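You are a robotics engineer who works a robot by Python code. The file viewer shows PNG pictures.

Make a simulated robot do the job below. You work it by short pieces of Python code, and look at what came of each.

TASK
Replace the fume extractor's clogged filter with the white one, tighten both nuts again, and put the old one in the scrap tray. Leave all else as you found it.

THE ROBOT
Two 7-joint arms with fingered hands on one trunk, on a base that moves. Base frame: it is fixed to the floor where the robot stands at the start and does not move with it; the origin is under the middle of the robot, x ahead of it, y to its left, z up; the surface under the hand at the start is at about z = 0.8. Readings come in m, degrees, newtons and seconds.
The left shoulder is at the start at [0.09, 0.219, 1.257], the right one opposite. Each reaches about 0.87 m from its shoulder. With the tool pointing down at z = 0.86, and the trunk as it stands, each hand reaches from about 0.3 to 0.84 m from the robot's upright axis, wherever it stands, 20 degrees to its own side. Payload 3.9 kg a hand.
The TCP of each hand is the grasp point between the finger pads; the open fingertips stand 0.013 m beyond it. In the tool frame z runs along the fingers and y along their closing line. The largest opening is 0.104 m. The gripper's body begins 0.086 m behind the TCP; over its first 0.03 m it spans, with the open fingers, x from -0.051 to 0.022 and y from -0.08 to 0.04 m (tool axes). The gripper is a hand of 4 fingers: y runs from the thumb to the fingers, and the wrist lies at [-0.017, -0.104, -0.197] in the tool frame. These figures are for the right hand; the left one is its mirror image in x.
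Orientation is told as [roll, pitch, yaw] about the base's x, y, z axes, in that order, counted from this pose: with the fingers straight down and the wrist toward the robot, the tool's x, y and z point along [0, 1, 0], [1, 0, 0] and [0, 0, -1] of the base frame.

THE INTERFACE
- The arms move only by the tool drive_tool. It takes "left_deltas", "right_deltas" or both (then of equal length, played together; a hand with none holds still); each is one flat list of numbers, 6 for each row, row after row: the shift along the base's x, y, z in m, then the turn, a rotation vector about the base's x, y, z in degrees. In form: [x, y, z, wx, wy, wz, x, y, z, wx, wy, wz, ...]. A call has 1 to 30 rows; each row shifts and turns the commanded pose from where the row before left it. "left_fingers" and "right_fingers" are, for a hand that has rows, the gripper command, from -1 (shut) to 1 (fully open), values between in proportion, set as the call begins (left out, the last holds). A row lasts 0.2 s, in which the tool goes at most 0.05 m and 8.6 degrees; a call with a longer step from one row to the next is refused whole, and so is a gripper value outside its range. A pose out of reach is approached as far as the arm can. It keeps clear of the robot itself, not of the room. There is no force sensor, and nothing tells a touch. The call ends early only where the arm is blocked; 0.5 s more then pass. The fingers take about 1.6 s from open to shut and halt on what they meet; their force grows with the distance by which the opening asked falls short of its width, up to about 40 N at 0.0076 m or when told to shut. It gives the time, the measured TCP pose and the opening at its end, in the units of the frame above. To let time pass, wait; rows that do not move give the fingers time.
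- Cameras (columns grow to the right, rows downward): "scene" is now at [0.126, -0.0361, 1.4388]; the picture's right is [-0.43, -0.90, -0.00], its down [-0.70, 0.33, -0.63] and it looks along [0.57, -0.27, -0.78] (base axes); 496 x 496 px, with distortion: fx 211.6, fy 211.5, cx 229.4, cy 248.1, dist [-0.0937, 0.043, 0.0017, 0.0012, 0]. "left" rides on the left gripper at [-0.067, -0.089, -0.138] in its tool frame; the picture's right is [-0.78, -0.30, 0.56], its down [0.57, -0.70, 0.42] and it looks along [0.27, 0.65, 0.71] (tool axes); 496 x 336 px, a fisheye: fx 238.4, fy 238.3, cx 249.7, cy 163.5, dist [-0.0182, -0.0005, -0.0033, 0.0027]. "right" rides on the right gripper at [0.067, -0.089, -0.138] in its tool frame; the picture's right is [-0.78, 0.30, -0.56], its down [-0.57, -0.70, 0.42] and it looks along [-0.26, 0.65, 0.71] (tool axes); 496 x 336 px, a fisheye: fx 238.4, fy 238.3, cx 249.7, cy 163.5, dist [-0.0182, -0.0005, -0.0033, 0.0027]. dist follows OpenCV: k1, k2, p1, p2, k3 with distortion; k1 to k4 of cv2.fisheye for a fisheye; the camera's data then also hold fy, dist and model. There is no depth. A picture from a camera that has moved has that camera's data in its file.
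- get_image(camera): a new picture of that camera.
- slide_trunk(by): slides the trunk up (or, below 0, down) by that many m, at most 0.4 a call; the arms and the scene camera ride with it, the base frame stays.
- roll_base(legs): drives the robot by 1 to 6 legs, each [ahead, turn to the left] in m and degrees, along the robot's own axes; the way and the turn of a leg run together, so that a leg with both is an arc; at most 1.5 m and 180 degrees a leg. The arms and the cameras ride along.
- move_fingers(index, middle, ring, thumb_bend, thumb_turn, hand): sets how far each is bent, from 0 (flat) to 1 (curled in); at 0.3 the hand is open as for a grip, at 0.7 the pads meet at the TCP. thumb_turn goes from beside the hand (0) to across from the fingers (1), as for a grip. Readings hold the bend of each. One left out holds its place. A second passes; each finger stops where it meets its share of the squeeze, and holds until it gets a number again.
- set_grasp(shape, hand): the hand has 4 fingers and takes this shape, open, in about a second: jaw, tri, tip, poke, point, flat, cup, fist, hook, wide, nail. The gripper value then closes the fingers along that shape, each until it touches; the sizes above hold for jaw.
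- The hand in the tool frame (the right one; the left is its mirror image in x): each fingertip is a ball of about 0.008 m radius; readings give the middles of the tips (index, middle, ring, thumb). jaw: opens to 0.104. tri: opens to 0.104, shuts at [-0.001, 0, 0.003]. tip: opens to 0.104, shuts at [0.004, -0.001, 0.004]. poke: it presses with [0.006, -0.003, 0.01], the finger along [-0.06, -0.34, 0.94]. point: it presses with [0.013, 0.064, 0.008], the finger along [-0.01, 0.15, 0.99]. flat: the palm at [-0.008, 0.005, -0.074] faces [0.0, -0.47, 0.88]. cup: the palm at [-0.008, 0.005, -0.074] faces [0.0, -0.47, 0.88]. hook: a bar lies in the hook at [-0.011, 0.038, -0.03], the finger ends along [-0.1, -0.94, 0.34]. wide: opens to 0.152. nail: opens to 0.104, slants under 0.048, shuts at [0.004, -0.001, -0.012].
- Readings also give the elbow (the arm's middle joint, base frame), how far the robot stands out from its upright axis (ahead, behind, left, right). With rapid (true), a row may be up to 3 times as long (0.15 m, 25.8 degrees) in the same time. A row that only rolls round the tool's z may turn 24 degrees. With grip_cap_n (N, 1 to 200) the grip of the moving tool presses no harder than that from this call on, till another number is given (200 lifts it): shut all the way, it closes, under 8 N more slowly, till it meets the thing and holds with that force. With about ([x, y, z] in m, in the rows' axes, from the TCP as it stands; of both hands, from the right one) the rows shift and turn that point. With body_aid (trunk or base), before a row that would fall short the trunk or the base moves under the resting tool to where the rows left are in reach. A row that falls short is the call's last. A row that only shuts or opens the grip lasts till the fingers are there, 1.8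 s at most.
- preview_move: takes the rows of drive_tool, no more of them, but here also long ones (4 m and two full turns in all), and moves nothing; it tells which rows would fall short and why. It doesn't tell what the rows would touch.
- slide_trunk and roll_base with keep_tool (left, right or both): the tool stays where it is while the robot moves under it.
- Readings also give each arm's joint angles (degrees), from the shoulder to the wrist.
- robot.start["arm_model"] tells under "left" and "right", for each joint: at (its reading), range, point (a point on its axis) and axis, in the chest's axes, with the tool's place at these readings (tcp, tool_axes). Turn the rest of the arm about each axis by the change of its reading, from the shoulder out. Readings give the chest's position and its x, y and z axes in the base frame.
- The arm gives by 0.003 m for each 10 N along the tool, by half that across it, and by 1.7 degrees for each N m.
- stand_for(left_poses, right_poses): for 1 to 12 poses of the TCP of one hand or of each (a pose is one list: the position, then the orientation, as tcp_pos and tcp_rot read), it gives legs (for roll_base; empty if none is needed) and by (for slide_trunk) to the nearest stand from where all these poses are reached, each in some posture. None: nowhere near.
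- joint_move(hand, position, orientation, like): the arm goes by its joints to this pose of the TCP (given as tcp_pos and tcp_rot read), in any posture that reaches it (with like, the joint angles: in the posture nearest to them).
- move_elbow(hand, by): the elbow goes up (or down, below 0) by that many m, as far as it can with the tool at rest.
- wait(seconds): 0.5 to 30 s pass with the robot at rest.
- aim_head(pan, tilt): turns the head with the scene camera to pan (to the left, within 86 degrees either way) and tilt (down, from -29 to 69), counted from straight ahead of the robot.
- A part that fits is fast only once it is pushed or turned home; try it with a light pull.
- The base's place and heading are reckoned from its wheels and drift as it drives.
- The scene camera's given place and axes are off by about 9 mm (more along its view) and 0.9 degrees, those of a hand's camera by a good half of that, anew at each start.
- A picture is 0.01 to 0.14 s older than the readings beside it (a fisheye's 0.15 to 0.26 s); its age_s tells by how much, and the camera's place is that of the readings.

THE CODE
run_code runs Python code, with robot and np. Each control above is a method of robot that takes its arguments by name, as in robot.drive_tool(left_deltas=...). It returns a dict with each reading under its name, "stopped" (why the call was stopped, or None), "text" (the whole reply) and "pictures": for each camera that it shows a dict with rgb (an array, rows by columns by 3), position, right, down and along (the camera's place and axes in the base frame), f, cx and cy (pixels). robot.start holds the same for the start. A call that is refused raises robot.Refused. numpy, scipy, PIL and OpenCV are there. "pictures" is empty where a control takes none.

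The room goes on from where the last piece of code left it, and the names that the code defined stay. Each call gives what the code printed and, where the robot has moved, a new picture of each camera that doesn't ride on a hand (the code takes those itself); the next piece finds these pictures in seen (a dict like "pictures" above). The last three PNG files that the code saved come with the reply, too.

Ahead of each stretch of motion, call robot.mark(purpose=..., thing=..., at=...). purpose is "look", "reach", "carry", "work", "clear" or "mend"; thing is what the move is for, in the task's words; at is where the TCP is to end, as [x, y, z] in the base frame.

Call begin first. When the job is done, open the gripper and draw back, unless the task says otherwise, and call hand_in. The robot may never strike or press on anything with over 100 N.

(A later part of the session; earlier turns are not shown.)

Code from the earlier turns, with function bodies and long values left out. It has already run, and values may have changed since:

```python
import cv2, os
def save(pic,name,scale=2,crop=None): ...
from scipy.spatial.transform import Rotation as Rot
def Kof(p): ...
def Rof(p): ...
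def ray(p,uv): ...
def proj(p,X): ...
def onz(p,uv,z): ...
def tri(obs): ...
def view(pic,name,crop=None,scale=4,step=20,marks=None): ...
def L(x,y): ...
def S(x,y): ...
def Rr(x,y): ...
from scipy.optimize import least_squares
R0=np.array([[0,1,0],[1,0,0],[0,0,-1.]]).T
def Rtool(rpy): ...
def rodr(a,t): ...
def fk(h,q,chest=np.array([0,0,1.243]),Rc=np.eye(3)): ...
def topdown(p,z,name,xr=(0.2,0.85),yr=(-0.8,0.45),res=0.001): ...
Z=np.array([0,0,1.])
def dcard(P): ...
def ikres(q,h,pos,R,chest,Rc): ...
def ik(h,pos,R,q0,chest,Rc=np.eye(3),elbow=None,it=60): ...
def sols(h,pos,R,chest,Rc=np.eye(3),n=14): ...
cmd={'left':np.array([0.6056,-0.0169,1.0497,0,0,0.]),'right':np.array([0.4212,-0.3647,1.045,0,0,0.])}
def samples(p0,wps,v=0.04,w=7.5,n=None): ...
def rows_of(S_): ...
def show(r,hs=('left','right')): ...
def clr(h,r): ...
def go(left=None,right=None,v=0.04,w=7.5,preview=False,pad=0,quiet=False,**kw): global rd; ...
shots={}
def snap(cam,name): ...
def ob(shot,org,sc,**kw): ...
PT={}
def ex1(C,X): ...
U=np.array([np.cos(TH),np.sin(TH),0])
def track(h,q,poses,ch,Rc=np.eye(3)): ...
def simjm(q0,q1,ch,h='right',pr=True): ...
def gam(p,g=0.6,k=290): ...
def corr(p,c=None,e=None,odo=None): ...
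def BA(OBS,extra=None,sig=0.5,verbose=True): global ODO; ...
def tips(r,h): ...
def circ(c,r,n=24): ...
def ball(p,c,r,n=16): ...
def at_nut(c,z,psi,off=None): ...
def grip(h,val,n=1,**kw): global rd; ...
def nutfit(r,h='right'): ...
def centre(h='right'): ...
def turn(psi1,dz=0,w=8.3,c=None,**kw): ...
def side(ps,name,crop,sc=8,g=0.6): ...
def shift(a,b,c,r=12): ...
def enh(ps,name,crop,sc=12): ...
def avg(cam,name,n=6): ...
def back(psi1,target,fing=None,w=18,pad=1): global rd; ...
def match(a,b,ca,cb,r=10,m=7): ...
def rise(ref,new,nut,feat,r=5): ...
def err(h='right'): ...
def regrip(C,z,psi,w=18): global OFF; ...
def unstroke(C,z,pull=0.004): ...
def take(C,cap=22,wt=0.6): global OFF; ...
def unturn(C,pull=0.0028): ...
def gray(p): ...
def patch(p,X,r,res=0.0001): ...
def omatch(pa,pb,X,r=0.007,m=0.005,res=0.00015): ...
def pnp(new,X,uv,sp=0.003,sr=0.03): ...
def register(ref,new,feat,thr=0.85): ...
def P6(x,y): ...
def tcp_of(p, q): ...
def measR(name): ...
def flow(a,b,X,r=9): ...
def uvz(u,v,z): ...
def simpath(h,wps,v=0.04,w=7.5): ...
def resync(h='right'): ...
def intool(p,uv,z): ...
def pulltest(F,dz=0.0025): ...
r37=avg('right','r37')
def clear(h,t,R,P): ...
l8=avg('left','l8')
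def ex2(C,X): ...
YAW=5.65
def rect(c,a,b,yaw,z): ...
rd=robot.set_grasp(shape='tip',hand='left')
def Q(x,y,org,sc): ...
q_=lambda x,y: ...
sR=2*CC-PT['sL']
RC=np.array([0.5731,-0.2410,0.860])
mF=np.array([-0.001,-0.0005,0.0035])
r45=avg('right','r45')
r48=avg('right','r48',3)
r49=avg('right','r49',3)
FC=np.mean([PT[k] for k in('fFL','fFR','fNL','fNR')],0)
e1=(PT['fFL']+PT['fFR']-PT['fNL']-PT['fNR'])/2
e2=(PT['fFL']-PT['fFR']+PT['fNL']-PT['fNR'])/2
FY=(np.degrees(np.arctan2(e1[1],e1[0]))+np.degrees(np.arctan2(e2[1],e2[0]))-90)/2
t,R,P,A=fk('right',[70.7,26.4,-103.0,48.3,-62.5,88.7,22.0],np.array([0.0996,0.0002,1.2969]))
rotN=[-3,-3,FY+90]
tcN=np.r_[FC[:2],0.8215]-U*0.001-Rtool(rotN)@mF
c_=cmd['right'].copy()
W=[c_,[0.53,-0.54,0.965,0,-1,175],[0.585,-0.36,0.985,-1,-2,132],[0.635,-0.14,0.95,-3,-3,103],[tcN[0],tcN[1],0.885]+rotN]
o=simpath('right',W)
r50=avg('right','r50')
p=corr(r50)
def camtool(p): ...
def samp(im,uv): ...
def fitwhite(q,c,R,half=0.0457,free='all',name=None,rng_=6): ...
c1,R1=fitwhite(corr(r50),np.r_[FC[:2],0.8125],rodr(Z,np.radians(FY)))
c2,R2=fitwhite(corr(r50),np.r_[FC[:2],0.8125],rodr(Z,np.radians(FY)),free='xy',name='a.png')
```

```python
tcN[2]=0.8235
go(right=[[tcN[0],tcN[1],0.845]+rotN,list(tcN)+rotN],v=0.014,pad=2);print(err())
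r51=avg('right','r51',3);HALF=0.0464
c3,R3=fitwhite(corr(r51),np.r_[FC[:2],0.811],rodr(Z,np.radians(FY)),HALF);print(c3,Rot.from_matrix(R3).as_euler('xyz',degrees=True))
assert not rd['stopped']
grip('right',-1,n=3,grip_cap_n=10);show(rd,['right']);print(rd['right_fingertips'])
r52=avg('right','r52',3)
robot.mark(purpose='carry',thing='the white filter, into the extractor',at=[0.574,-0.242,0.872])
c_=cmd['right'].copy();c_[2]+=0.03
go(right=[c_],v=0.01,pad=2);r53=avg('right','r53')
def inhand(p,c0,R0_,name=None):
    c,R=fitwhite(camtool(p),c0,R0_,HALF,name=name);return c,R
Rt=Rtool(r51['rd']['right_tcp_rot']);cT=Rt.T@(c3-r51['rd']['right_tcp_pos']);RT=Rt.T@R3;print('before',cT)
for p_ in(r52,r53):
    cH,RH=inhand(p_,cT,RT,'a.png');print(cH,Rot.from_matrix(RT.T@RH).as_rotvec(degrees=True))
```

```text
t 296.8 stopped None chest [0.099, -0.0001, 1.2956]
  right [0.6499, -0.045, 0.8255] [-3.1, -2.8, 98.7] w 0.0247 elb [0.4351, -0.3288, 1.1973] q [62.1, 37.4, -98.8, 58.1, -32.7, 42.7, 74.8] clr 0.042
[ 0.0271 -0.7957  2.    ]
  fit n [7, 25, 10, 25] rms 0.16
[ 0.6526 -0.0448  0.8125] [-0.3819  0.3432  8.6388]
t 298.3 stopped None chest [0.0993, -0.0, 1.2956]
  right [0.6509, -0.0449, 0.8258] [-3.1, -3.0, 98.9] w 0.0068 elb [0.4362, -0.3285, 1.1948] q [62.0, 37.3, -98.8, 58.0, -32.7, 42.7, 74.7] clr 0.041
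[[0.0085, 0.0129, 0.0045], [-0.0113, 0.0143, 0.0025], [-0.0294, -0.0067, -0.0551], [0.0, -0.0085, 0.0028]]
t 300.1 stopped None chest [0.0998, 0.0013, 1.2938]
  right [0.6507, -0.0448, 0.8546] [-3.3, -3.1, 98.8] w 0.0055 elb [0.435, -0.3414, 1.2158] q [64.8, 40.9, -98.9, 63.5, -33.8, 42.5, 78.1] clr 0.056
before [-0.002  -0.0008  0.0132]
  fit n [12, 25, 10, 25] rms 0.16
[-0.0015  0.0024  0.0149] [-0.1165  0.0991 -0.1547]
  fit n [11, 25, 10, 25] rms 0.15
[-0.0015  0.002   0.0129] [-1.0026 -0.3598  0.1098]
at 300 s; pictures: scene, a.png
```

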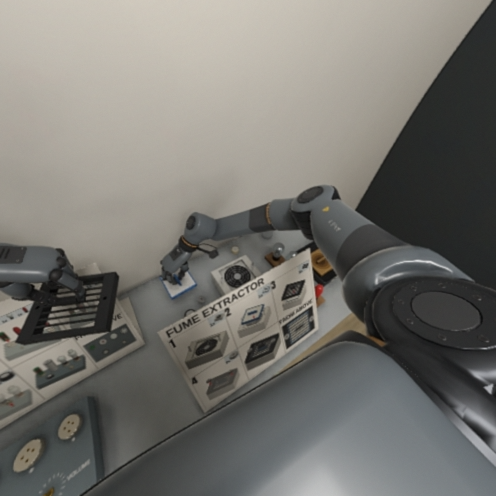

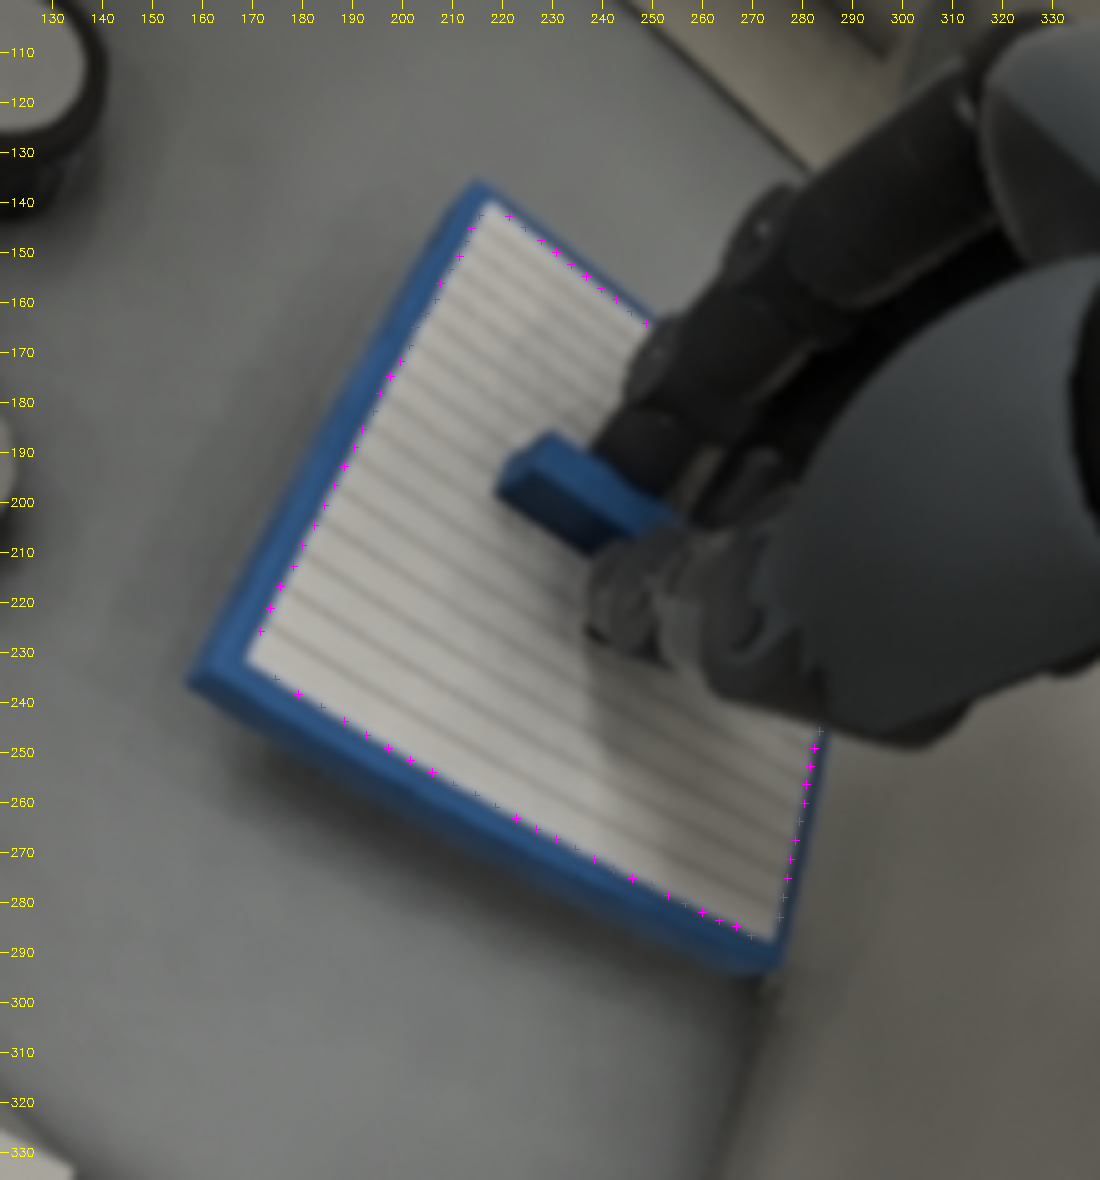

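```python
CT={}
for cam in('left','right'):
    Ps=[];Rs=[]
    for p_ in shots.values():
        if p_['cam']==cam:
            t=np.array(p_['rd'][cam+'_tcp_pos']);R=Rtool(p_['rd'][cam+'_tcp_rot']);Ps.append(R.T@(p_['position']-t));Rs.append(R.T@Rof(p_))
    CT[cam]=(np.median(Ps,0),Rot.from_matrix(Rs).mean().as_matrix());print(cam,CT[cam][0],np.std(Ps,0))
def camtool(p):
    q=dict(p);q['position']=CT[p['cam']][0];q['right'],q['down'],q['along']=CT[p['cam']][1].T;q['rd']={'time_s':100};return corr(q)
for p_ in(r52,r53):
    cH,RH=inhand(p_,cT,RT);print(cH,Rot.from_matrix(RT.T@RH).as_rotvec(degrees=True))
def pose_for(cw,Rw,cH,RH,near):
    Rt=Rw@RH.T;e=Rot.from_matrix(Rt@R0.T).as_euler('xyz',degrees=True);e[2]+=360*round((near-e[2])/360);return np.r_[cw-Rt@cH,e]
RW=rodr(Z,np.radians(YAW+90))
tg=pose_for(np.r_[RC[:2],0.905],RW,cH,RH,185);print(tg)
resync()
W=[[0.632,-0.055,0.91]+rotN[:2]+[101],[0.585,-0.13,0.945,-3,-3,135],[0.572,-0.225,0.94,tg[3],tg[4],178],tg]
o=simpath('right',W,0.03,6);print('max wrist u',max(fk('right',x[1],np.array(rd['chest position']))[2][5]@U for x in o))
```

```text
left [-0.0669 -0.0885 -0.1379] [0.001  0.0009 0.0006]
right [ 0.0671 -0.089  -0.1372] [0.0008 0.0009 0.0008]
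  fit n [12, 25, 10, 25] rms 0.15
[-0.0011  0.0023  0.0135] [-0.0551  0.1462 -0.1037]
  fit n [10, 25, 10, 25] rms 0.16
[-0.0012  0.002   0.0129] [-0.8983 -0.4933  0.1372]
[  0.5762  -0.2426   0.9176  -2.9498  -4.0798 185.5595]
20 of 20 min clr 0.057 end q [  76.   51. -106.   64.  -59.   94.   13.] elb [ 0.436  -0.3688  1.2819]
max wrist u 0.6623395987320614
at 300 s; pictures: none, as the robot has not moved
```

```python
def wallext(q,ch=np.array([0.0996,0,1.295])):
    t,R,P,A=fk('right',q,ch);a=A[5]@U;return P[5]@U+max(-0.06*a,0.04*a)+0.037
print('blocked',wallext([70.7,26.4,-103.0,48.3,-62.5,88.7,22.0]),'old filter',wallext([70.6,47.4,-103.3,61.2,-64.9,90.9,14.9]),'spot2',wallext([70.1,21.5,-105.9,47.3,-67.6,88.1,14.7]),'new pick',wallext([62.0,37.3,-98.8,58.0,-32.7,42.7,74.7]))
print('path',np.round([wallext(x[1]) for x in o],3))
for pit in(-4.08,-3,-2):
    q,e=ik('right',tg[:3]-[0,0,.045],Rtool([tg[3],pit,tg[5]]),o[-1][1],np.array(rd['chest position']));print(pit,wallext(q))
```

```text
blocked 0.7258289688464902 old filter 0.7007742954383922 spot2 0.7109848616534636 new pick 0.6963797930759397
path [0.694 0.691 0.685 0.676 0.669 0.669 0.67  0.672 0.675 0.678 0.683 0.687
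 0.691 0.695 0.698 0.701 0.703 0.705 0.707 0.708]
-4.08 0.7055668458343741
-3 0.7026285509664676
-2 0.6998695581672216
at 300 s; pictures: none, as the robot has not moved
```

```python
go(right=W,v=0.03,w=6,pad=2);print(err())
r54=avg('right','r54');cH,RH=inhand(r54,cH,RH);print(cH,Rot.from_matrix(RT.T@RH).as_rotvec(degrees=True))
p=corr(r54)
view(gam(r54,0.9,280),'a.png',(110,100,340,336),5.5,10,proj(p,np.r_[rect(RC,.0597,.0748,YAW,.86),rect(RC,.05,.05,YAW,.86),[sR,PT['sL'],PT['N2'],PT['plR']]]))
view(gam(r45,0.9,280),'b.png',(110,100,340,336),5.5,10,proj(corr(r45),np.r_[rect(RC,.0597,.0748,YAW,.86),rect(RC,.05,.05,YAW,.86),[sR,PT['sL'],PT['N2'],PT['plR']]]))
```

```text
t 304.4 stopped None chest [0.0997, 0.0013, 1.2943]
  right [0.5747, -0.2427, 0.9185] [-3.3, -4.3, -174.6] w 0.0062 elb [0.4364, -0.372, 1.281] q [75.4, 51.0, -105.7, 64.3, -59.1, 94.5, 12.8] clr 0.120
[-1.4673 -0.1038  0.8526]
  fit n [10, 25, 10, 25] rms 0.19
[-0.0012  0.002   0.0127] [0.1429 1.3324 2.0078]
at 304 s; pictures: scene, a.png, b.png
```

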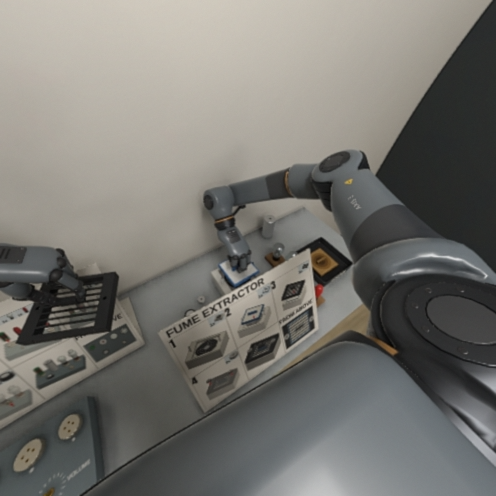

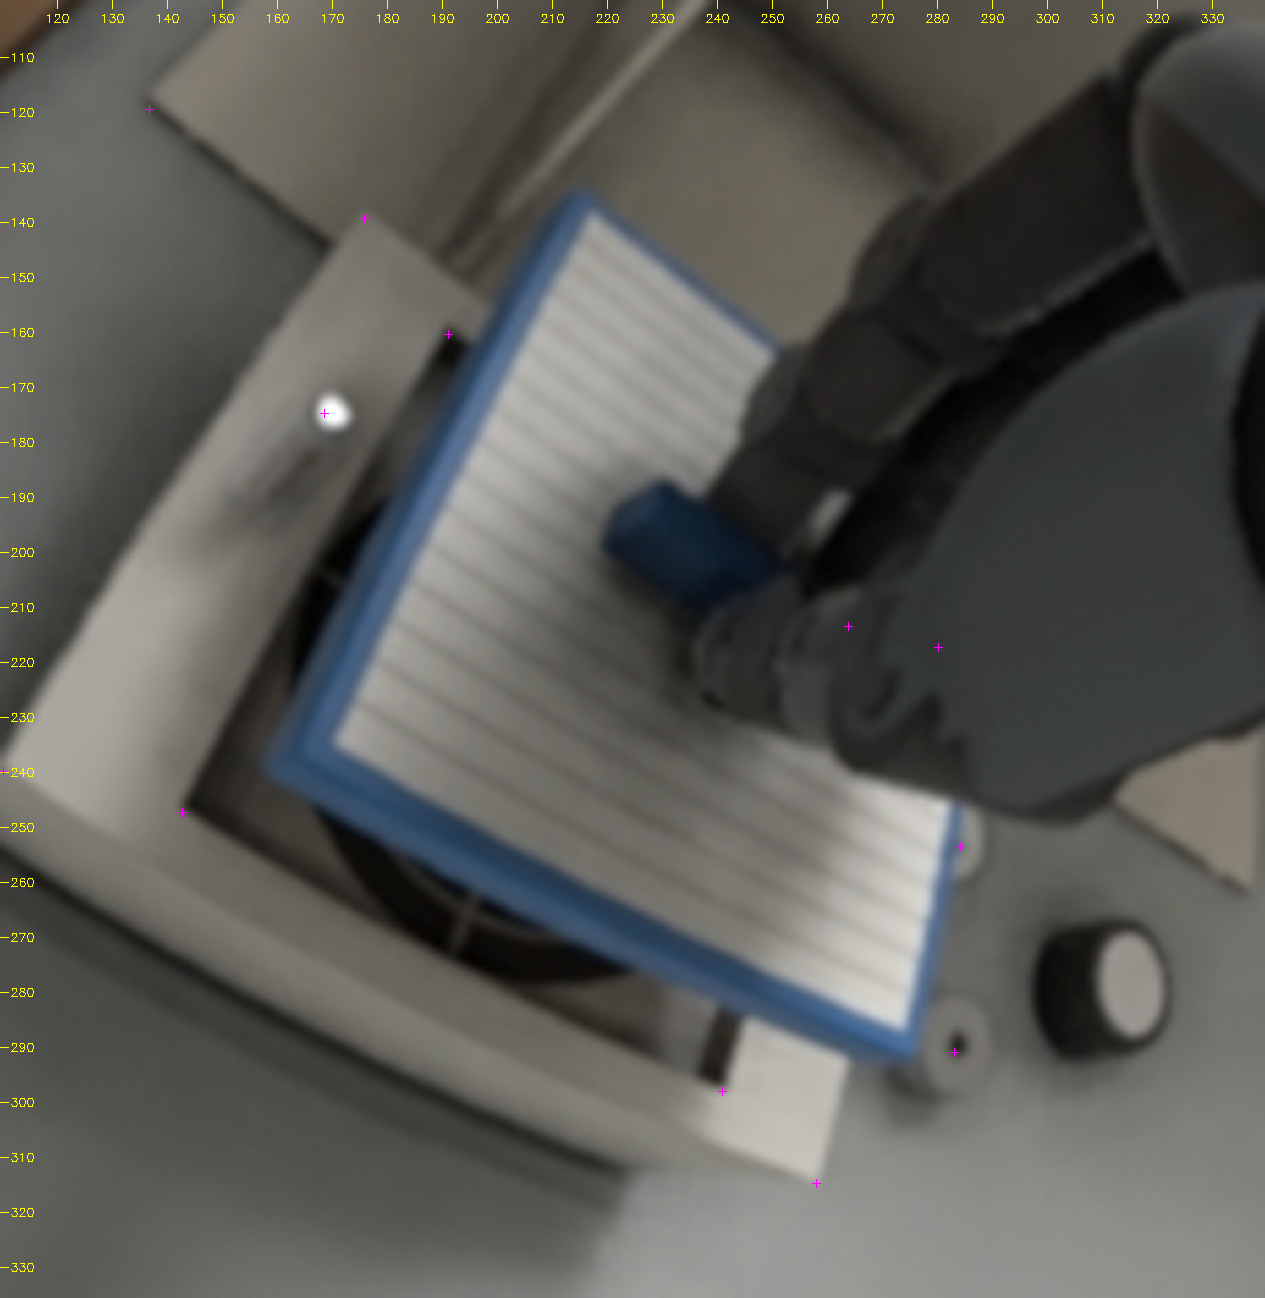

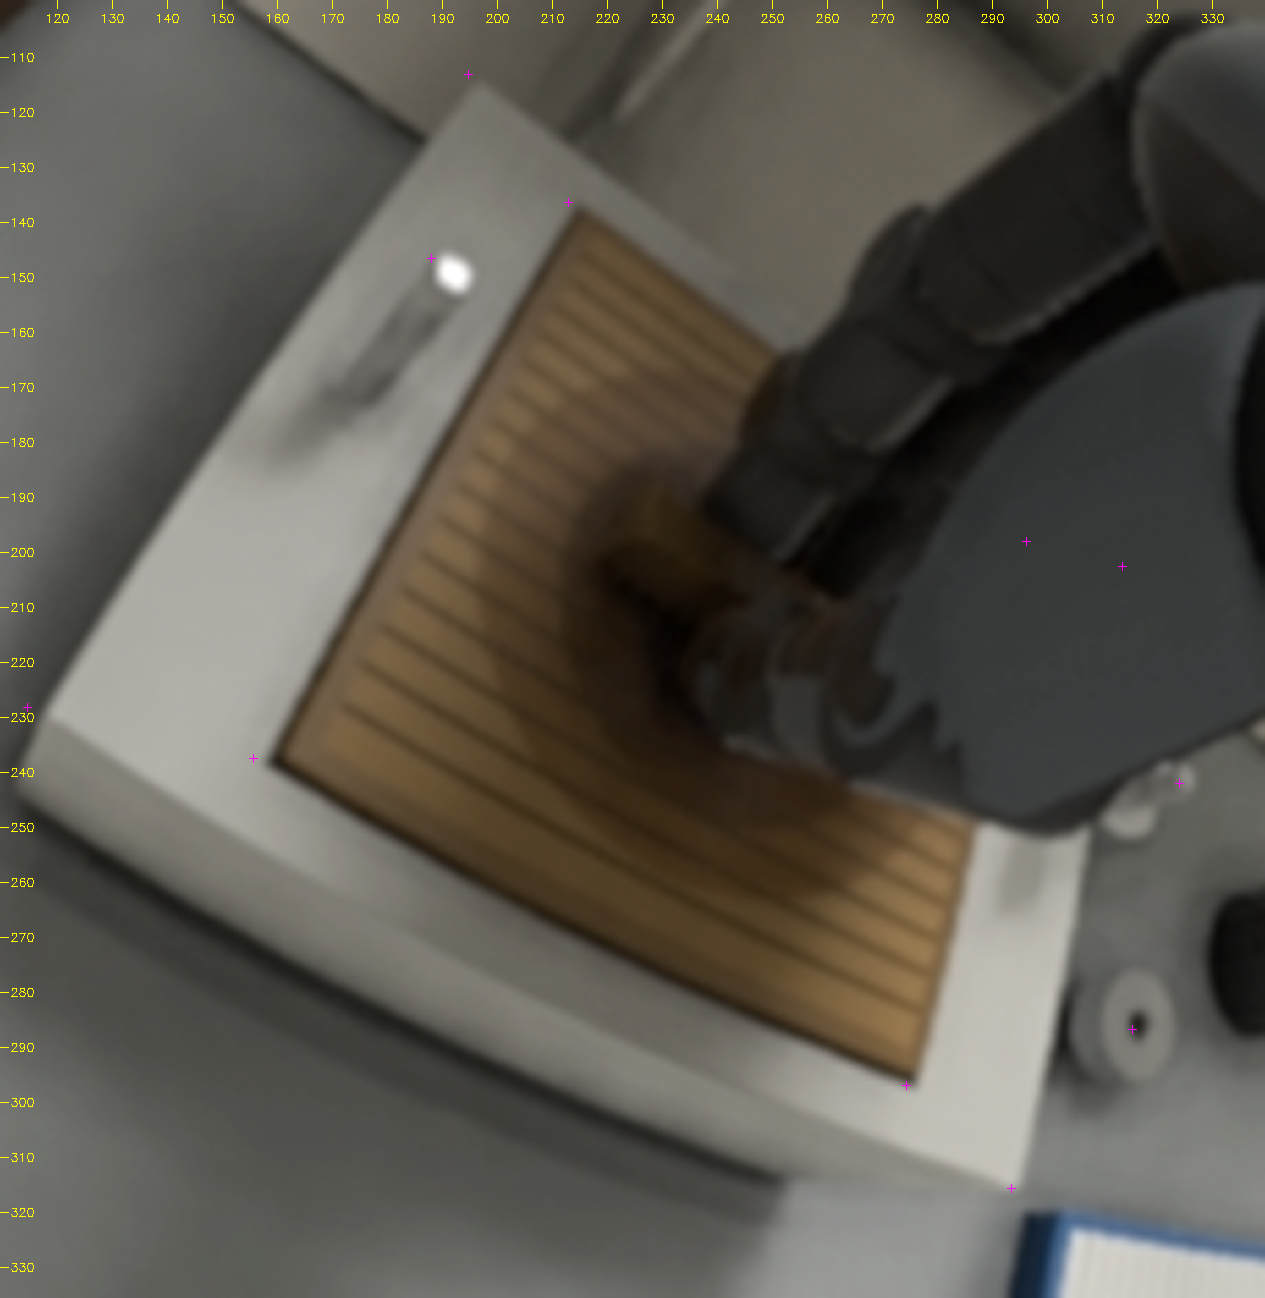

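```python
def seg(a,b,n=14): return [(np.array(a,float)+(np.array(b,float)-a)*s,(np.array(b,float)-a)/np.linalg.norm(np.array(b,float)-a)) for s in np.linspace(0,1,n)]
def fitedges(q,c,R,segs,pts=(),name=None,rng_=3.5,prior=(0.004,0.004,0.003,0.004,0.004,0.03),mask=None,crop=(110,100,340,336)):
    lum=np.sqrt(gray(q));P0=np.array([s[0] for s in segs]);Tt=np.array([s[1] for s in segs])
    def pose(x): return c+x[:3],R@Rot.from_rotvec(x[3:6]).as_matrix()
    x=np.zeros(6)
    for it in range(4):
        cc,RR=pose(x);uv=proj(q,cc+P0@RR.T);tt=proj(q,cc+(P0+Tt*1e-3)@RR.T)-uv;nn=np.c_[tt[:,1],-tt[:,0]];nn/=np.linalg.norm(nn,axis=1)[:,None]
        r_=rng_ if it<1 else 1.8;ds=np.arange(-r_,r_+.01,0.1);G=uv[:,None]+ds[None,:,None]*nn[:,None]
        g=np.abs(samp(lum,G-0.7*nn[:,None])-samp(lum,G+0.7*nn[:,None]));k=g.argmax(1);E=uv+ds[k][:,None]*nn
        ok=(g.max(1)>0.25)&(k>0)&(k<len(ds)-1)&(E[:,1]<332)
        if mask is not None: ok&=mask(E)
        def f(x):
            cc,RR=pose(x);return np.r_[((proj(q,cc+P0[ok]@RR.T)-E[ok])*nn[ok]).sum(1)/0.3,np.ravel([(proj(q,cc+RR@P_)-u_)/0.2 for P_,u_ in pts]),x/np.array(prior)]
        r=least_squares(f,x,loss='cauchy',x_scale=1e-3);x=r.x
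    cc,RR=pose(x)
    if name: view(gam(q,0.8,290),name,crop,5,10,proj(q,cc+P0[ok]@RR.T))
    print('  edges n',ok.sum(),'med %.2f'%(np.median(np.abs(r.fun[:ok.sum()]))*0.3));return cc,RR
a_,b_,h_=0.06,0.075,0.05
HS=seg([-.055,-b_,0],[.055,-b_,0])+seg([-a_,-.072,0],[-a_,-.05,0],5)+seg([.04,b_,0],[.057,b_,0],6)+seg([a_,.055,0],[a_,.072,0],5)+seg([a_,-.07,0],[a_,-.03,0],6)+seg([-.047,-h_,0],[.047,-h_,0])+seg([h_,-.047,0],[h_,.047,0])+seg([.036,h_,0],[.048,h_,0],5)
RY=rodr(Z,np.radians(YAW))
def align(p,name='a.png',segs=HS):
    global cH,RH
    q=camtool(p);Rt=Rtool(p['rd']['right_tcp_rot']);t=np.array(p['rd']['right_tcp_pos'])
    cH,RH=inhand(p,cH,RH);c,R=fitedges(q,Rt.T@(RC-t),Rt.T@RY,segs,name=name)
    d=R.T@(cH-c);rv=Rot.from_matrix(R.T@RH@rodr(Z,-np.pi/2)).as_rotvec(degrees=True)
    print('  housing',t+Rt@c,Rot.from_matrix(Rt@R).as_euler('xyz',degrees=True),'\n  filter in housing frame mm',d*1000,'deg',rv);return d,rv
def correct(d,rv,ztop):
    Rt=Rtool(cmd['right'][3:]);cw=cmd['right'][:3]+Rt@cH+RY@(np.array([0,0,ztop])-d);Rw=Rot.from_rotvec(RY@-rv,degrees=True).as_matrix()@Rt@RH
    return pose_for(cw,Rw,cH,RH,185)
d,rv=align(r54,'b.png');tg=correct(d,rv,0.0165);print(tg)
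go(right=[np.r_[tg[:2],0.905,tg[3:]],tg],v=0.01,pad=2);r55=avg('right','r55');d,rv=align(r55)
```

```text
fit n [10, 25, 10, 25] rms 0.20
  edges n 68 med 0.25
  housing [ 0.573  -0.2408  0.8609] [-0.0401  0.01    5.4231] 
  filter in housing frame mm [-1.4594 -0.1226 45.2835] deg [-1.3522  1.2671  1.9079]
[  0.5773  -0.2427   0.8889  -4.3263  -2.8365 183.7345]
t 305.9 stopped None chest [0.0998, 0.0013, 1.2942]
  right [0.5777, -0.2441, 0.889] [-4.6, -3.2, -176.2] w 0.0064 elb [0.4348, -0.3695, 1.2632] q [72.2, 49.4, -105.3, 60.9, -58.7, 91.4, 11.4] clr 0.102
  fit n [10, 25, 10, 25] rms 0.20
  edges n 64 med 0.39
  housing [ 0.5733 -0.2413  0.859 ] [0.1857 0.0449 6.1166] 
  filter in housing frame mm [ 1.3779 -0.8367 17.5048] deg [-0.4151  0.0586 -0.4017]
at 306 s; pictures: scene, b.png, a.png
```

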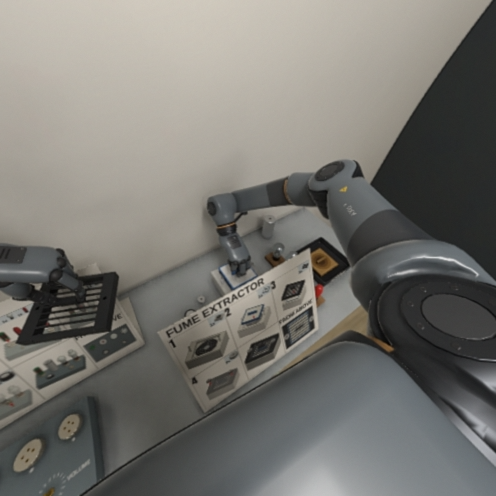

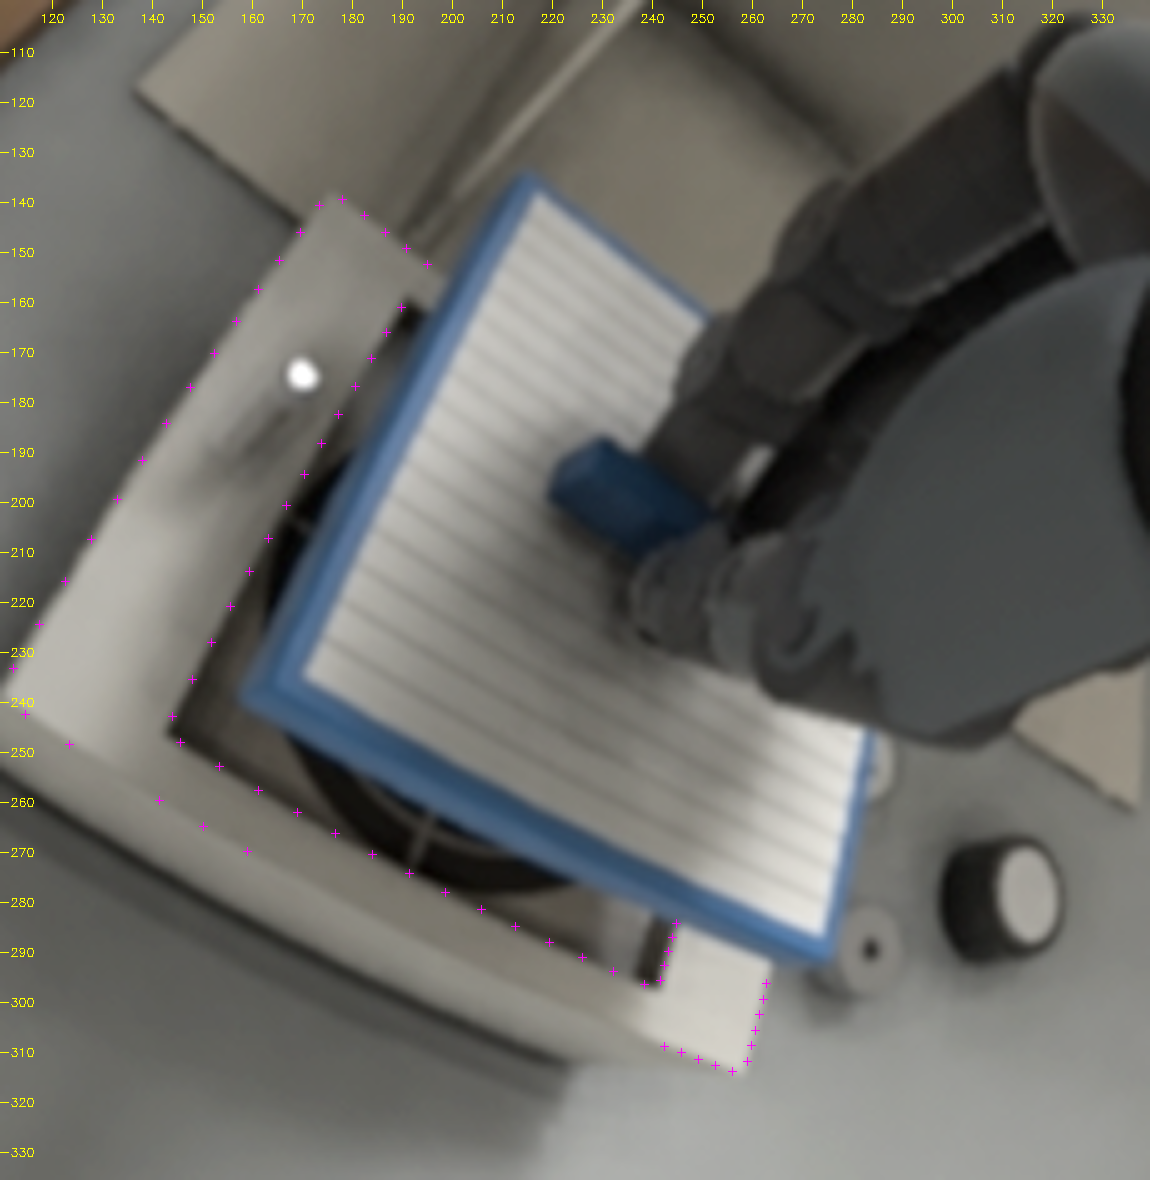

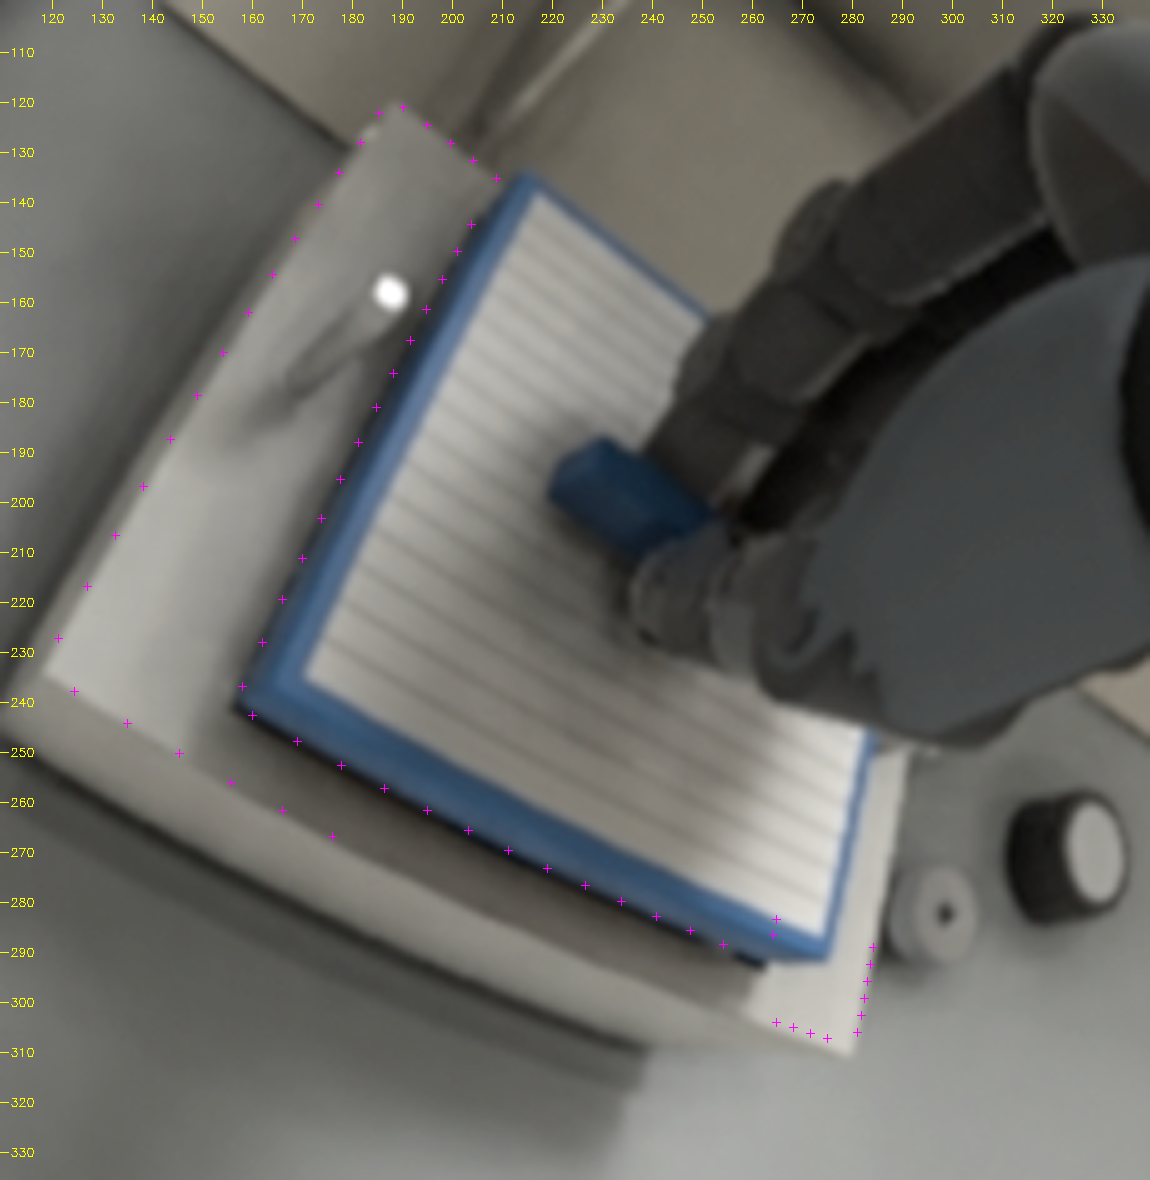

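```python
def blob(p,uv,r=5):
    g=gray(p);x,y=int(round(uv[0])),int(round(uv[1]));w=g[y-r:y+r+1,x-r:x+r+1];w=np.clip(w-(w.max()+np.median(w))/2,0,None);Y,X=np.mgrid[-r:r+1,-r:r+1]
    return np.array([x+(w*X).sum()/w.sum(),y+(w*Y).sum()/w.sum()])
def hfit(p,segs,pts,name=None):
    q=camtool(p);Rt=Rtool(p['rd']['right_tcp_rot']);t=np.array(p['rd']['right_tcp_pos']);c,R=Rt.T@(RC-t),Rt.T@RY
    if pts:
        f=lambda x:np.r_[np.ravel([(proj(q,c+x[:3]+R@Rot.from_rotvec(x[3:]).as_matrix()@P_)-u_)/0.4 for P_,u_ in pts]),x/[.004,.004,.003,.004,.004,.03]]
        x=least_squares(f,np.zeros(6),x_scale=1e-3).x;c,R=c+x[:3],R@Rot.from_rotvec(x[3:]).as_matrix();print('  pts res',np.round(f(x)[:-6]*.4,1))
    return fitedges(q,c,R,segs,name=name,rng_=1.8 if pts else 3.5,pts=[a for a in pts if a[0][2]>0])
c,R=hfit(r54,HS,[]);q=camtool(r54);u_=blob(r54,(170,174.3));dd=R.T@ray(q,u_);oo=R.T@(q['position']-c)
STUD=oo+dd*(0.0-oo[0])/dd[0];print('stud R tip in housing frame (x=0)',STUD,'at z=.029',oo+dd*(0.029-oo[2])/dd[2])
q5=lambda x,y:Q(x,y,(110,100),5)
HO=HS[:14]+HS[14:19]+HS[19:25]+HS[25:30]+HS[30:36]
pts=[(np.array([-a_,-b_,0]),q5(396,102)),(np.array([a_,-b_,0]),q5(42,672)),(np.array([a_,b_,0]),q5(852,1055)),(np.array([h_,-h_,0]),q5(230,708)),(np.array([h_,h_,0]),q5(768,968)),(STUD,blob(r55,q5(391,292)))]
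c,R=hfit(r55,HO,pts,'a.png')
d=R.T@(cH-c);rv=Rot.from_matrix(R.T@RH@rodr(Z,-np.pi/2)).as_rotvec(degrees=True);print(d*1000,rv)
q=camtool(r55)
sq=lambda h,z:np.concatenate([np.array([s[0] for s in seg(A_,B_,12)]) for A_,B_ in zip(rect(np.zeros(3),h,h,0,z),np.roll(rect(np.zeros(3),h,h,0,z),1,0))])
view(gam(r55,0.8,290),'b.png',(150,125,295,300),7,10,np.r_[proj(q,cH+sq(0.0495,0)@RH.T),proj(q,cH+sq(0.0495,-0.011)@RH.T)])
```

```text
edges n 68 med 0.25
stud R tip in housing frame (x=0) [ 0.     -0.0626  0.0308] at z=.029 [-0.0012 -0.0624  0.029 ]
  pts res [-1.3  1.2 -1.3  1.6 -0.5  1.3 -0.6  1.5 -1.2  1.4 -1.   2.1]
  edges n 36 med 0.12
[ 0.4637 -1.2682 17.2513] [-0.3495  0.0188  0.1369]
at 306 s; pictures: a.png, b.png
```

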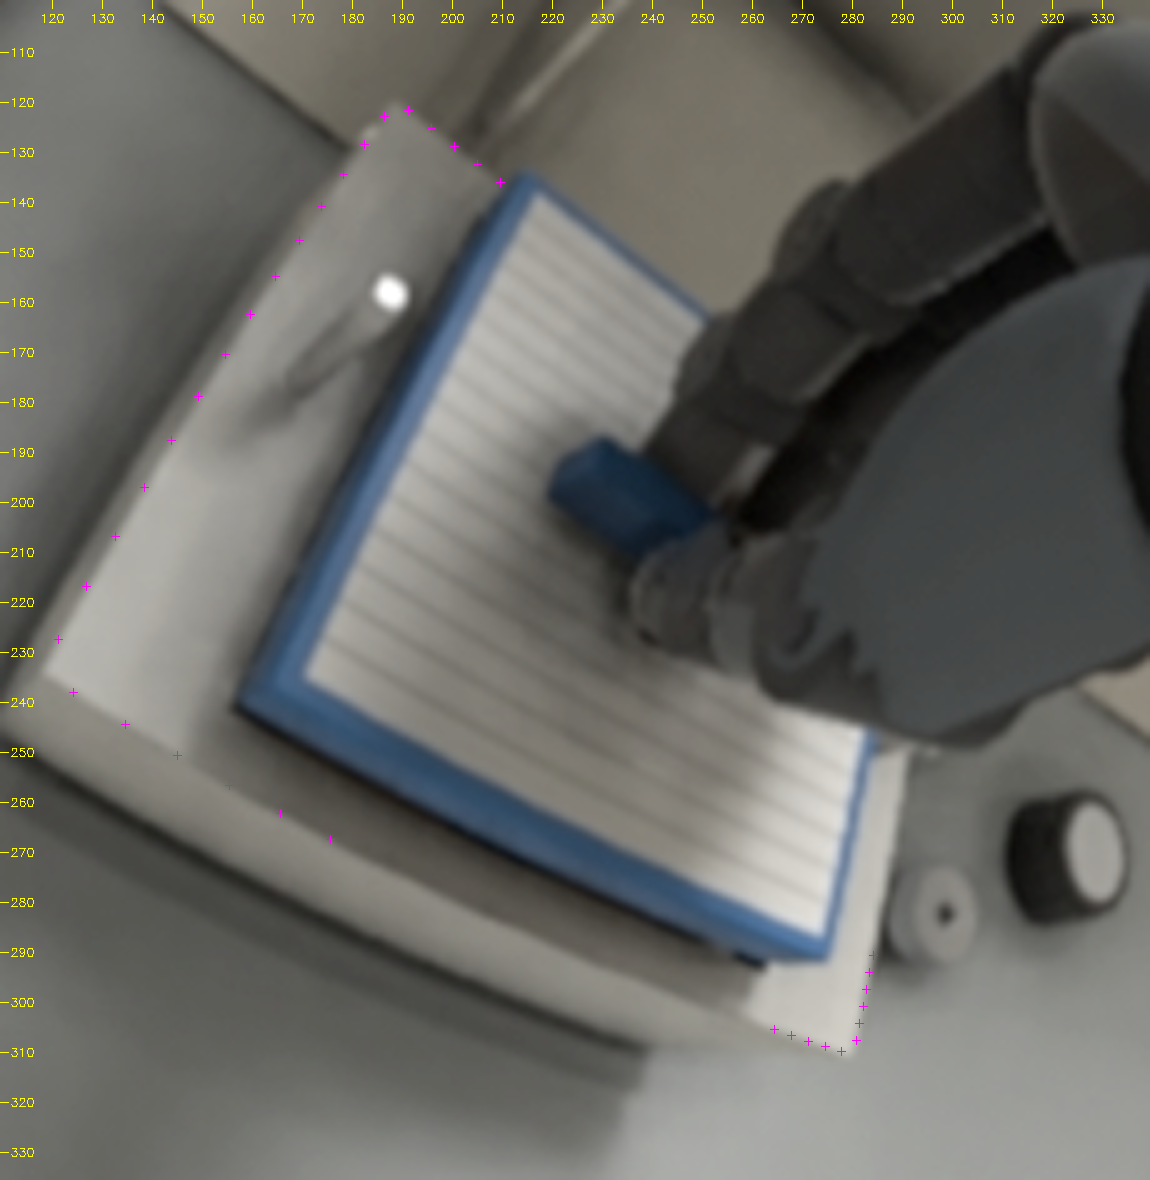

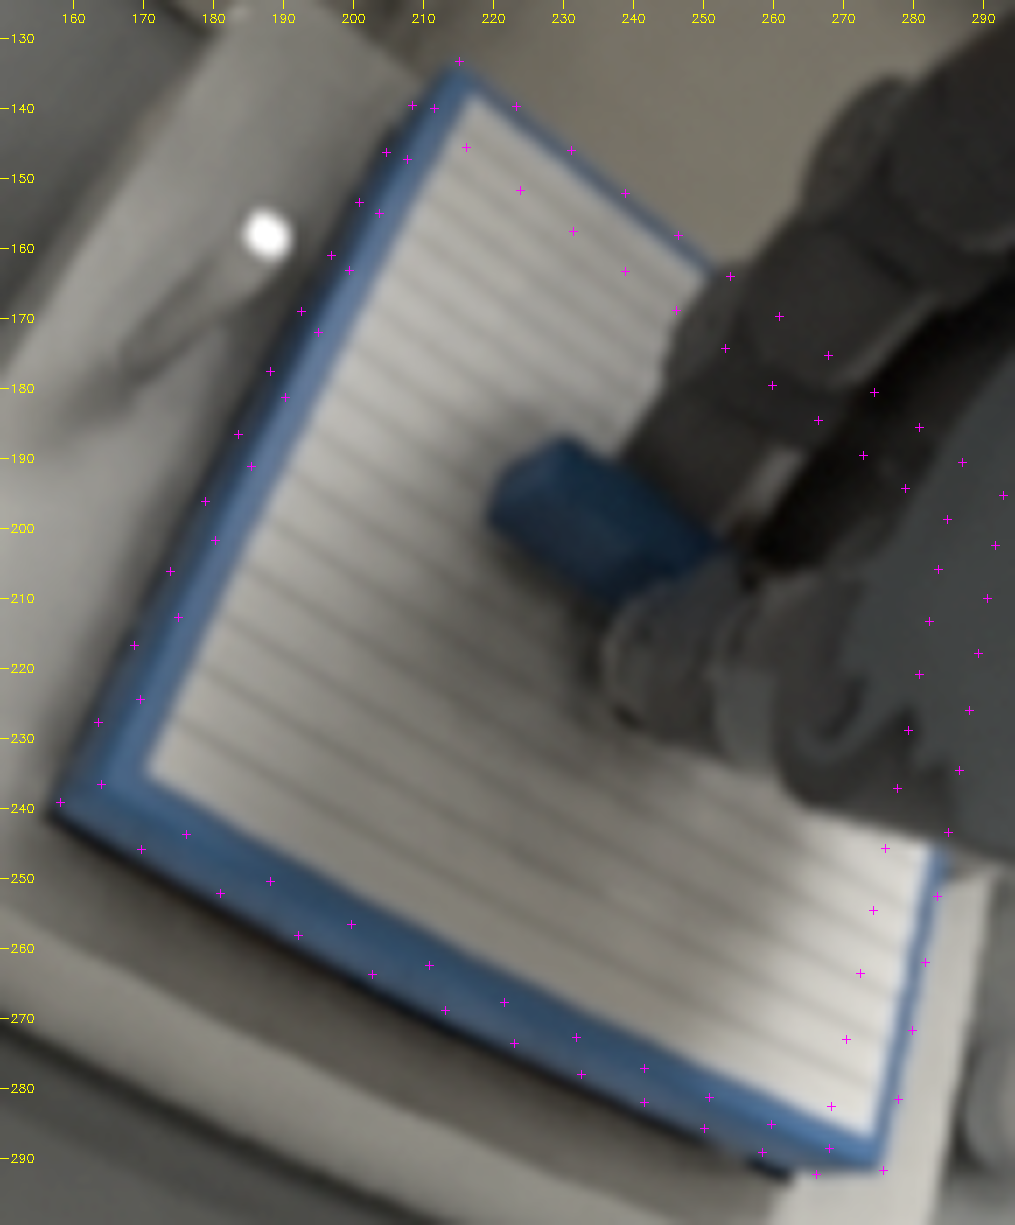

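```python
tg=correct(d,rv*[1,1,1],0.013);go(right=[tg],v=0.003,pad=2);r56=avg('right','r56')
def align2(p,name='a.png'):
    global cH,RH
    cH,RH=inhand(p,cH,RH);q=camtool(p);Rt=Rtool(p['rd']['right_tcp_rot']);t=np.array(p['rd']['right_tcp_pos']);c,R=Rt.T@(RC-t),Rt.T@RY
    u_=blob(p,blob(p,proj(q,c+R@STUD),6));dd=ray(q,u_);P_=c+R@STUD-q['position'];c=c+dd*(P_@dd)-P_
    c,R=fitedges(q,c,R,HO,pts=[(STUD,u_)],rng_=2.5)
    d=R.T@(cH-c);rv=Rot.from_matrix(R.T@RH@rodr(Z,-np.pi/2)).as_rotvec(degrees=True);print('  filter in housing frame mm',d*1000,'deg',rv)
    view(gam(p,0.7,300),name,(140,115,300,310),6.5,10,proj(q,c+np.r_[rect(np.zeros(3),.05,.05,0,0),rect(np.zeros(3),.06,.075,0,0)]@R.T));return d,rv
d,rv=align2(r56)
```

```text
t 306.8 stopped None chest [0.0997, 0.0013, 1.2942]
  right [0.5764, -0.2417, 0.8858] [-4.6, -3.2, -176.2] w 0.0065 elb [0.4326, -0.3675, 1.2617] q [71.8, 49.0, -105.4, 60.7, -58.8, 91.1, 11.4] clr 0.099
  fit n [11, 25, 10, 25] rms 0.15
  edges n 36 med 0.19
  filter in housing frame mm [-0.4375 -0.1994 12.5319] deg [-0.0245  0.3702 -1.5543]
at 307 s; pictures: scene, a.png
```

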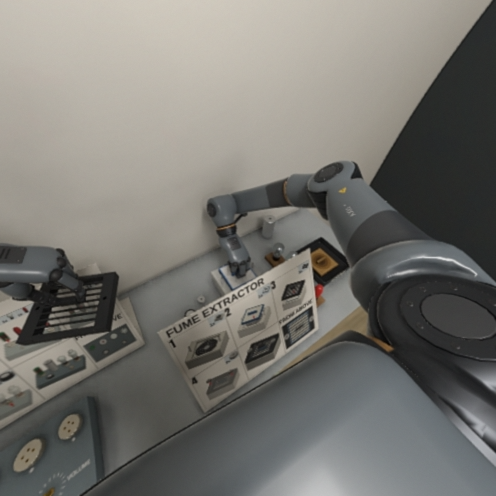

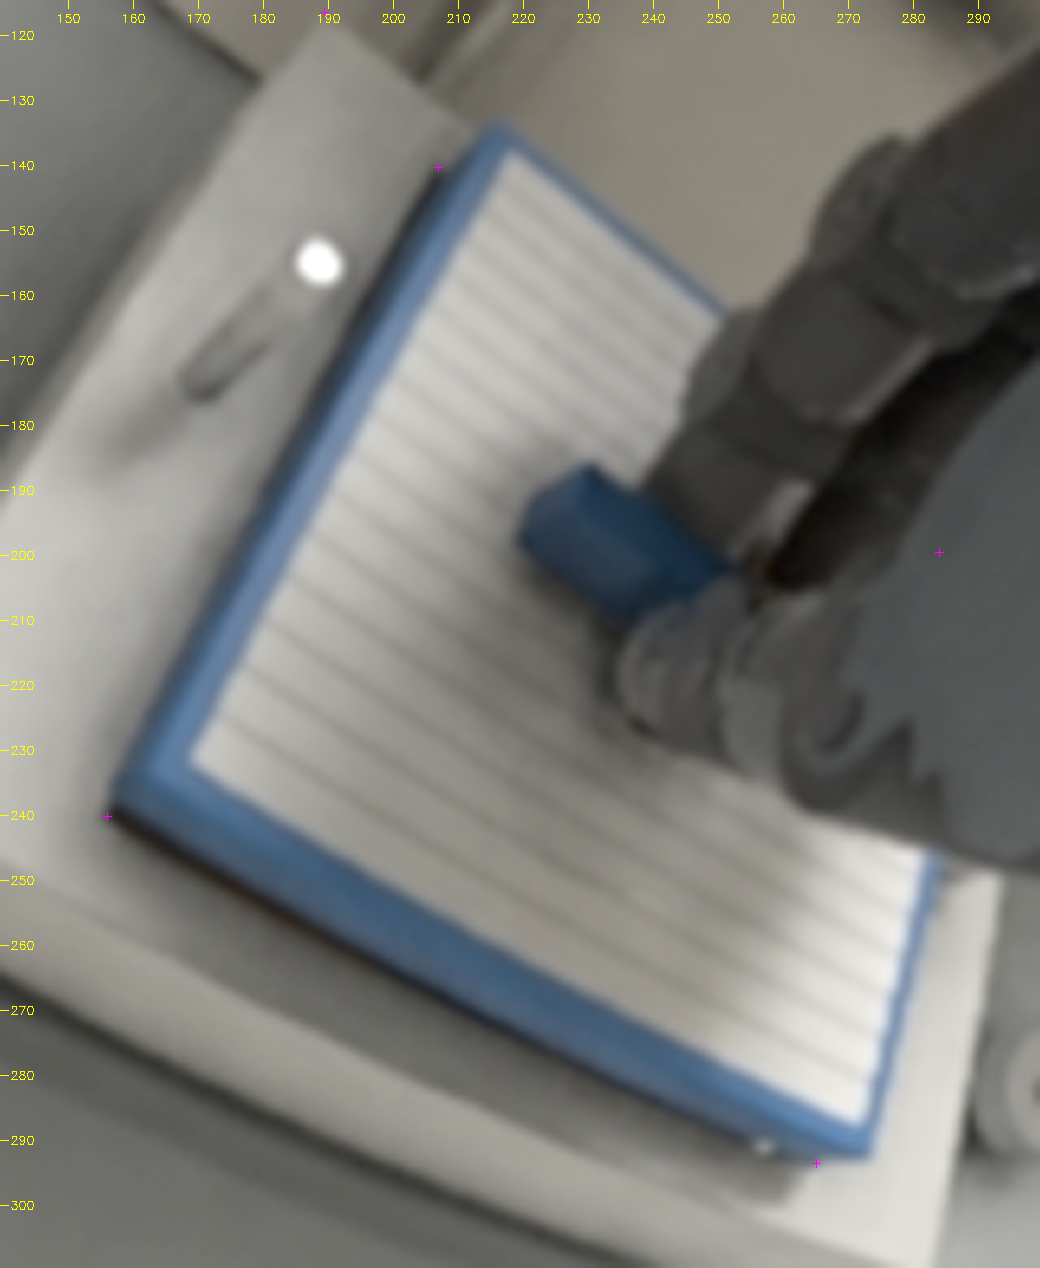

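```python
tg=correct(d,rv,0.0125);t2=tg.copy();t2[2]-=0.0045
go(right=[tg],pad=1,quiet=True);r57=avg('right','r57',4);d,rv=align2(r57,'b.png')
if abs(rv[2])<0.8 and np.abs(d[:2]).max()<0.0009:
    robot.mark(purpose='work',thing='the white filter: press it into the recess',at=[tg[0],tg[1],0.873])
    go(right=[t2],v=0.002,pad=2);r58=avg('right','r58');d,rv=align2(r58)
```

```text
fit n [11, 25, 10, 25] rms 0.16
  edges n 36 med 0.15
  filter in housing frame mm [ 0.2355 -0.4131 11.9952] deg [ 0.2717 -0.4607 -0.1276]
t 309.0 stopped None chest [0.1008, -0.0001, 1.2972]
  right [0.5758, -0.2418, 0.8795] [-4.7, -2.4, -174.7] w 0.0066 elb [0.4353, -0.3654, 1.2642] q [72.3, 48.3, -106.8, 60.6, -58.7, 89.7, 10.0] clr 0.102
  fit n [11, 25, 10, 25] rms 0.17
  edges n 33 med 0.16
  filter in housing frame mm [0.5879 0.8564 8.4682] deg [-0.655  -1.0383  0.3586]
at 309 s; pictures: scene, b.png, a.png
```

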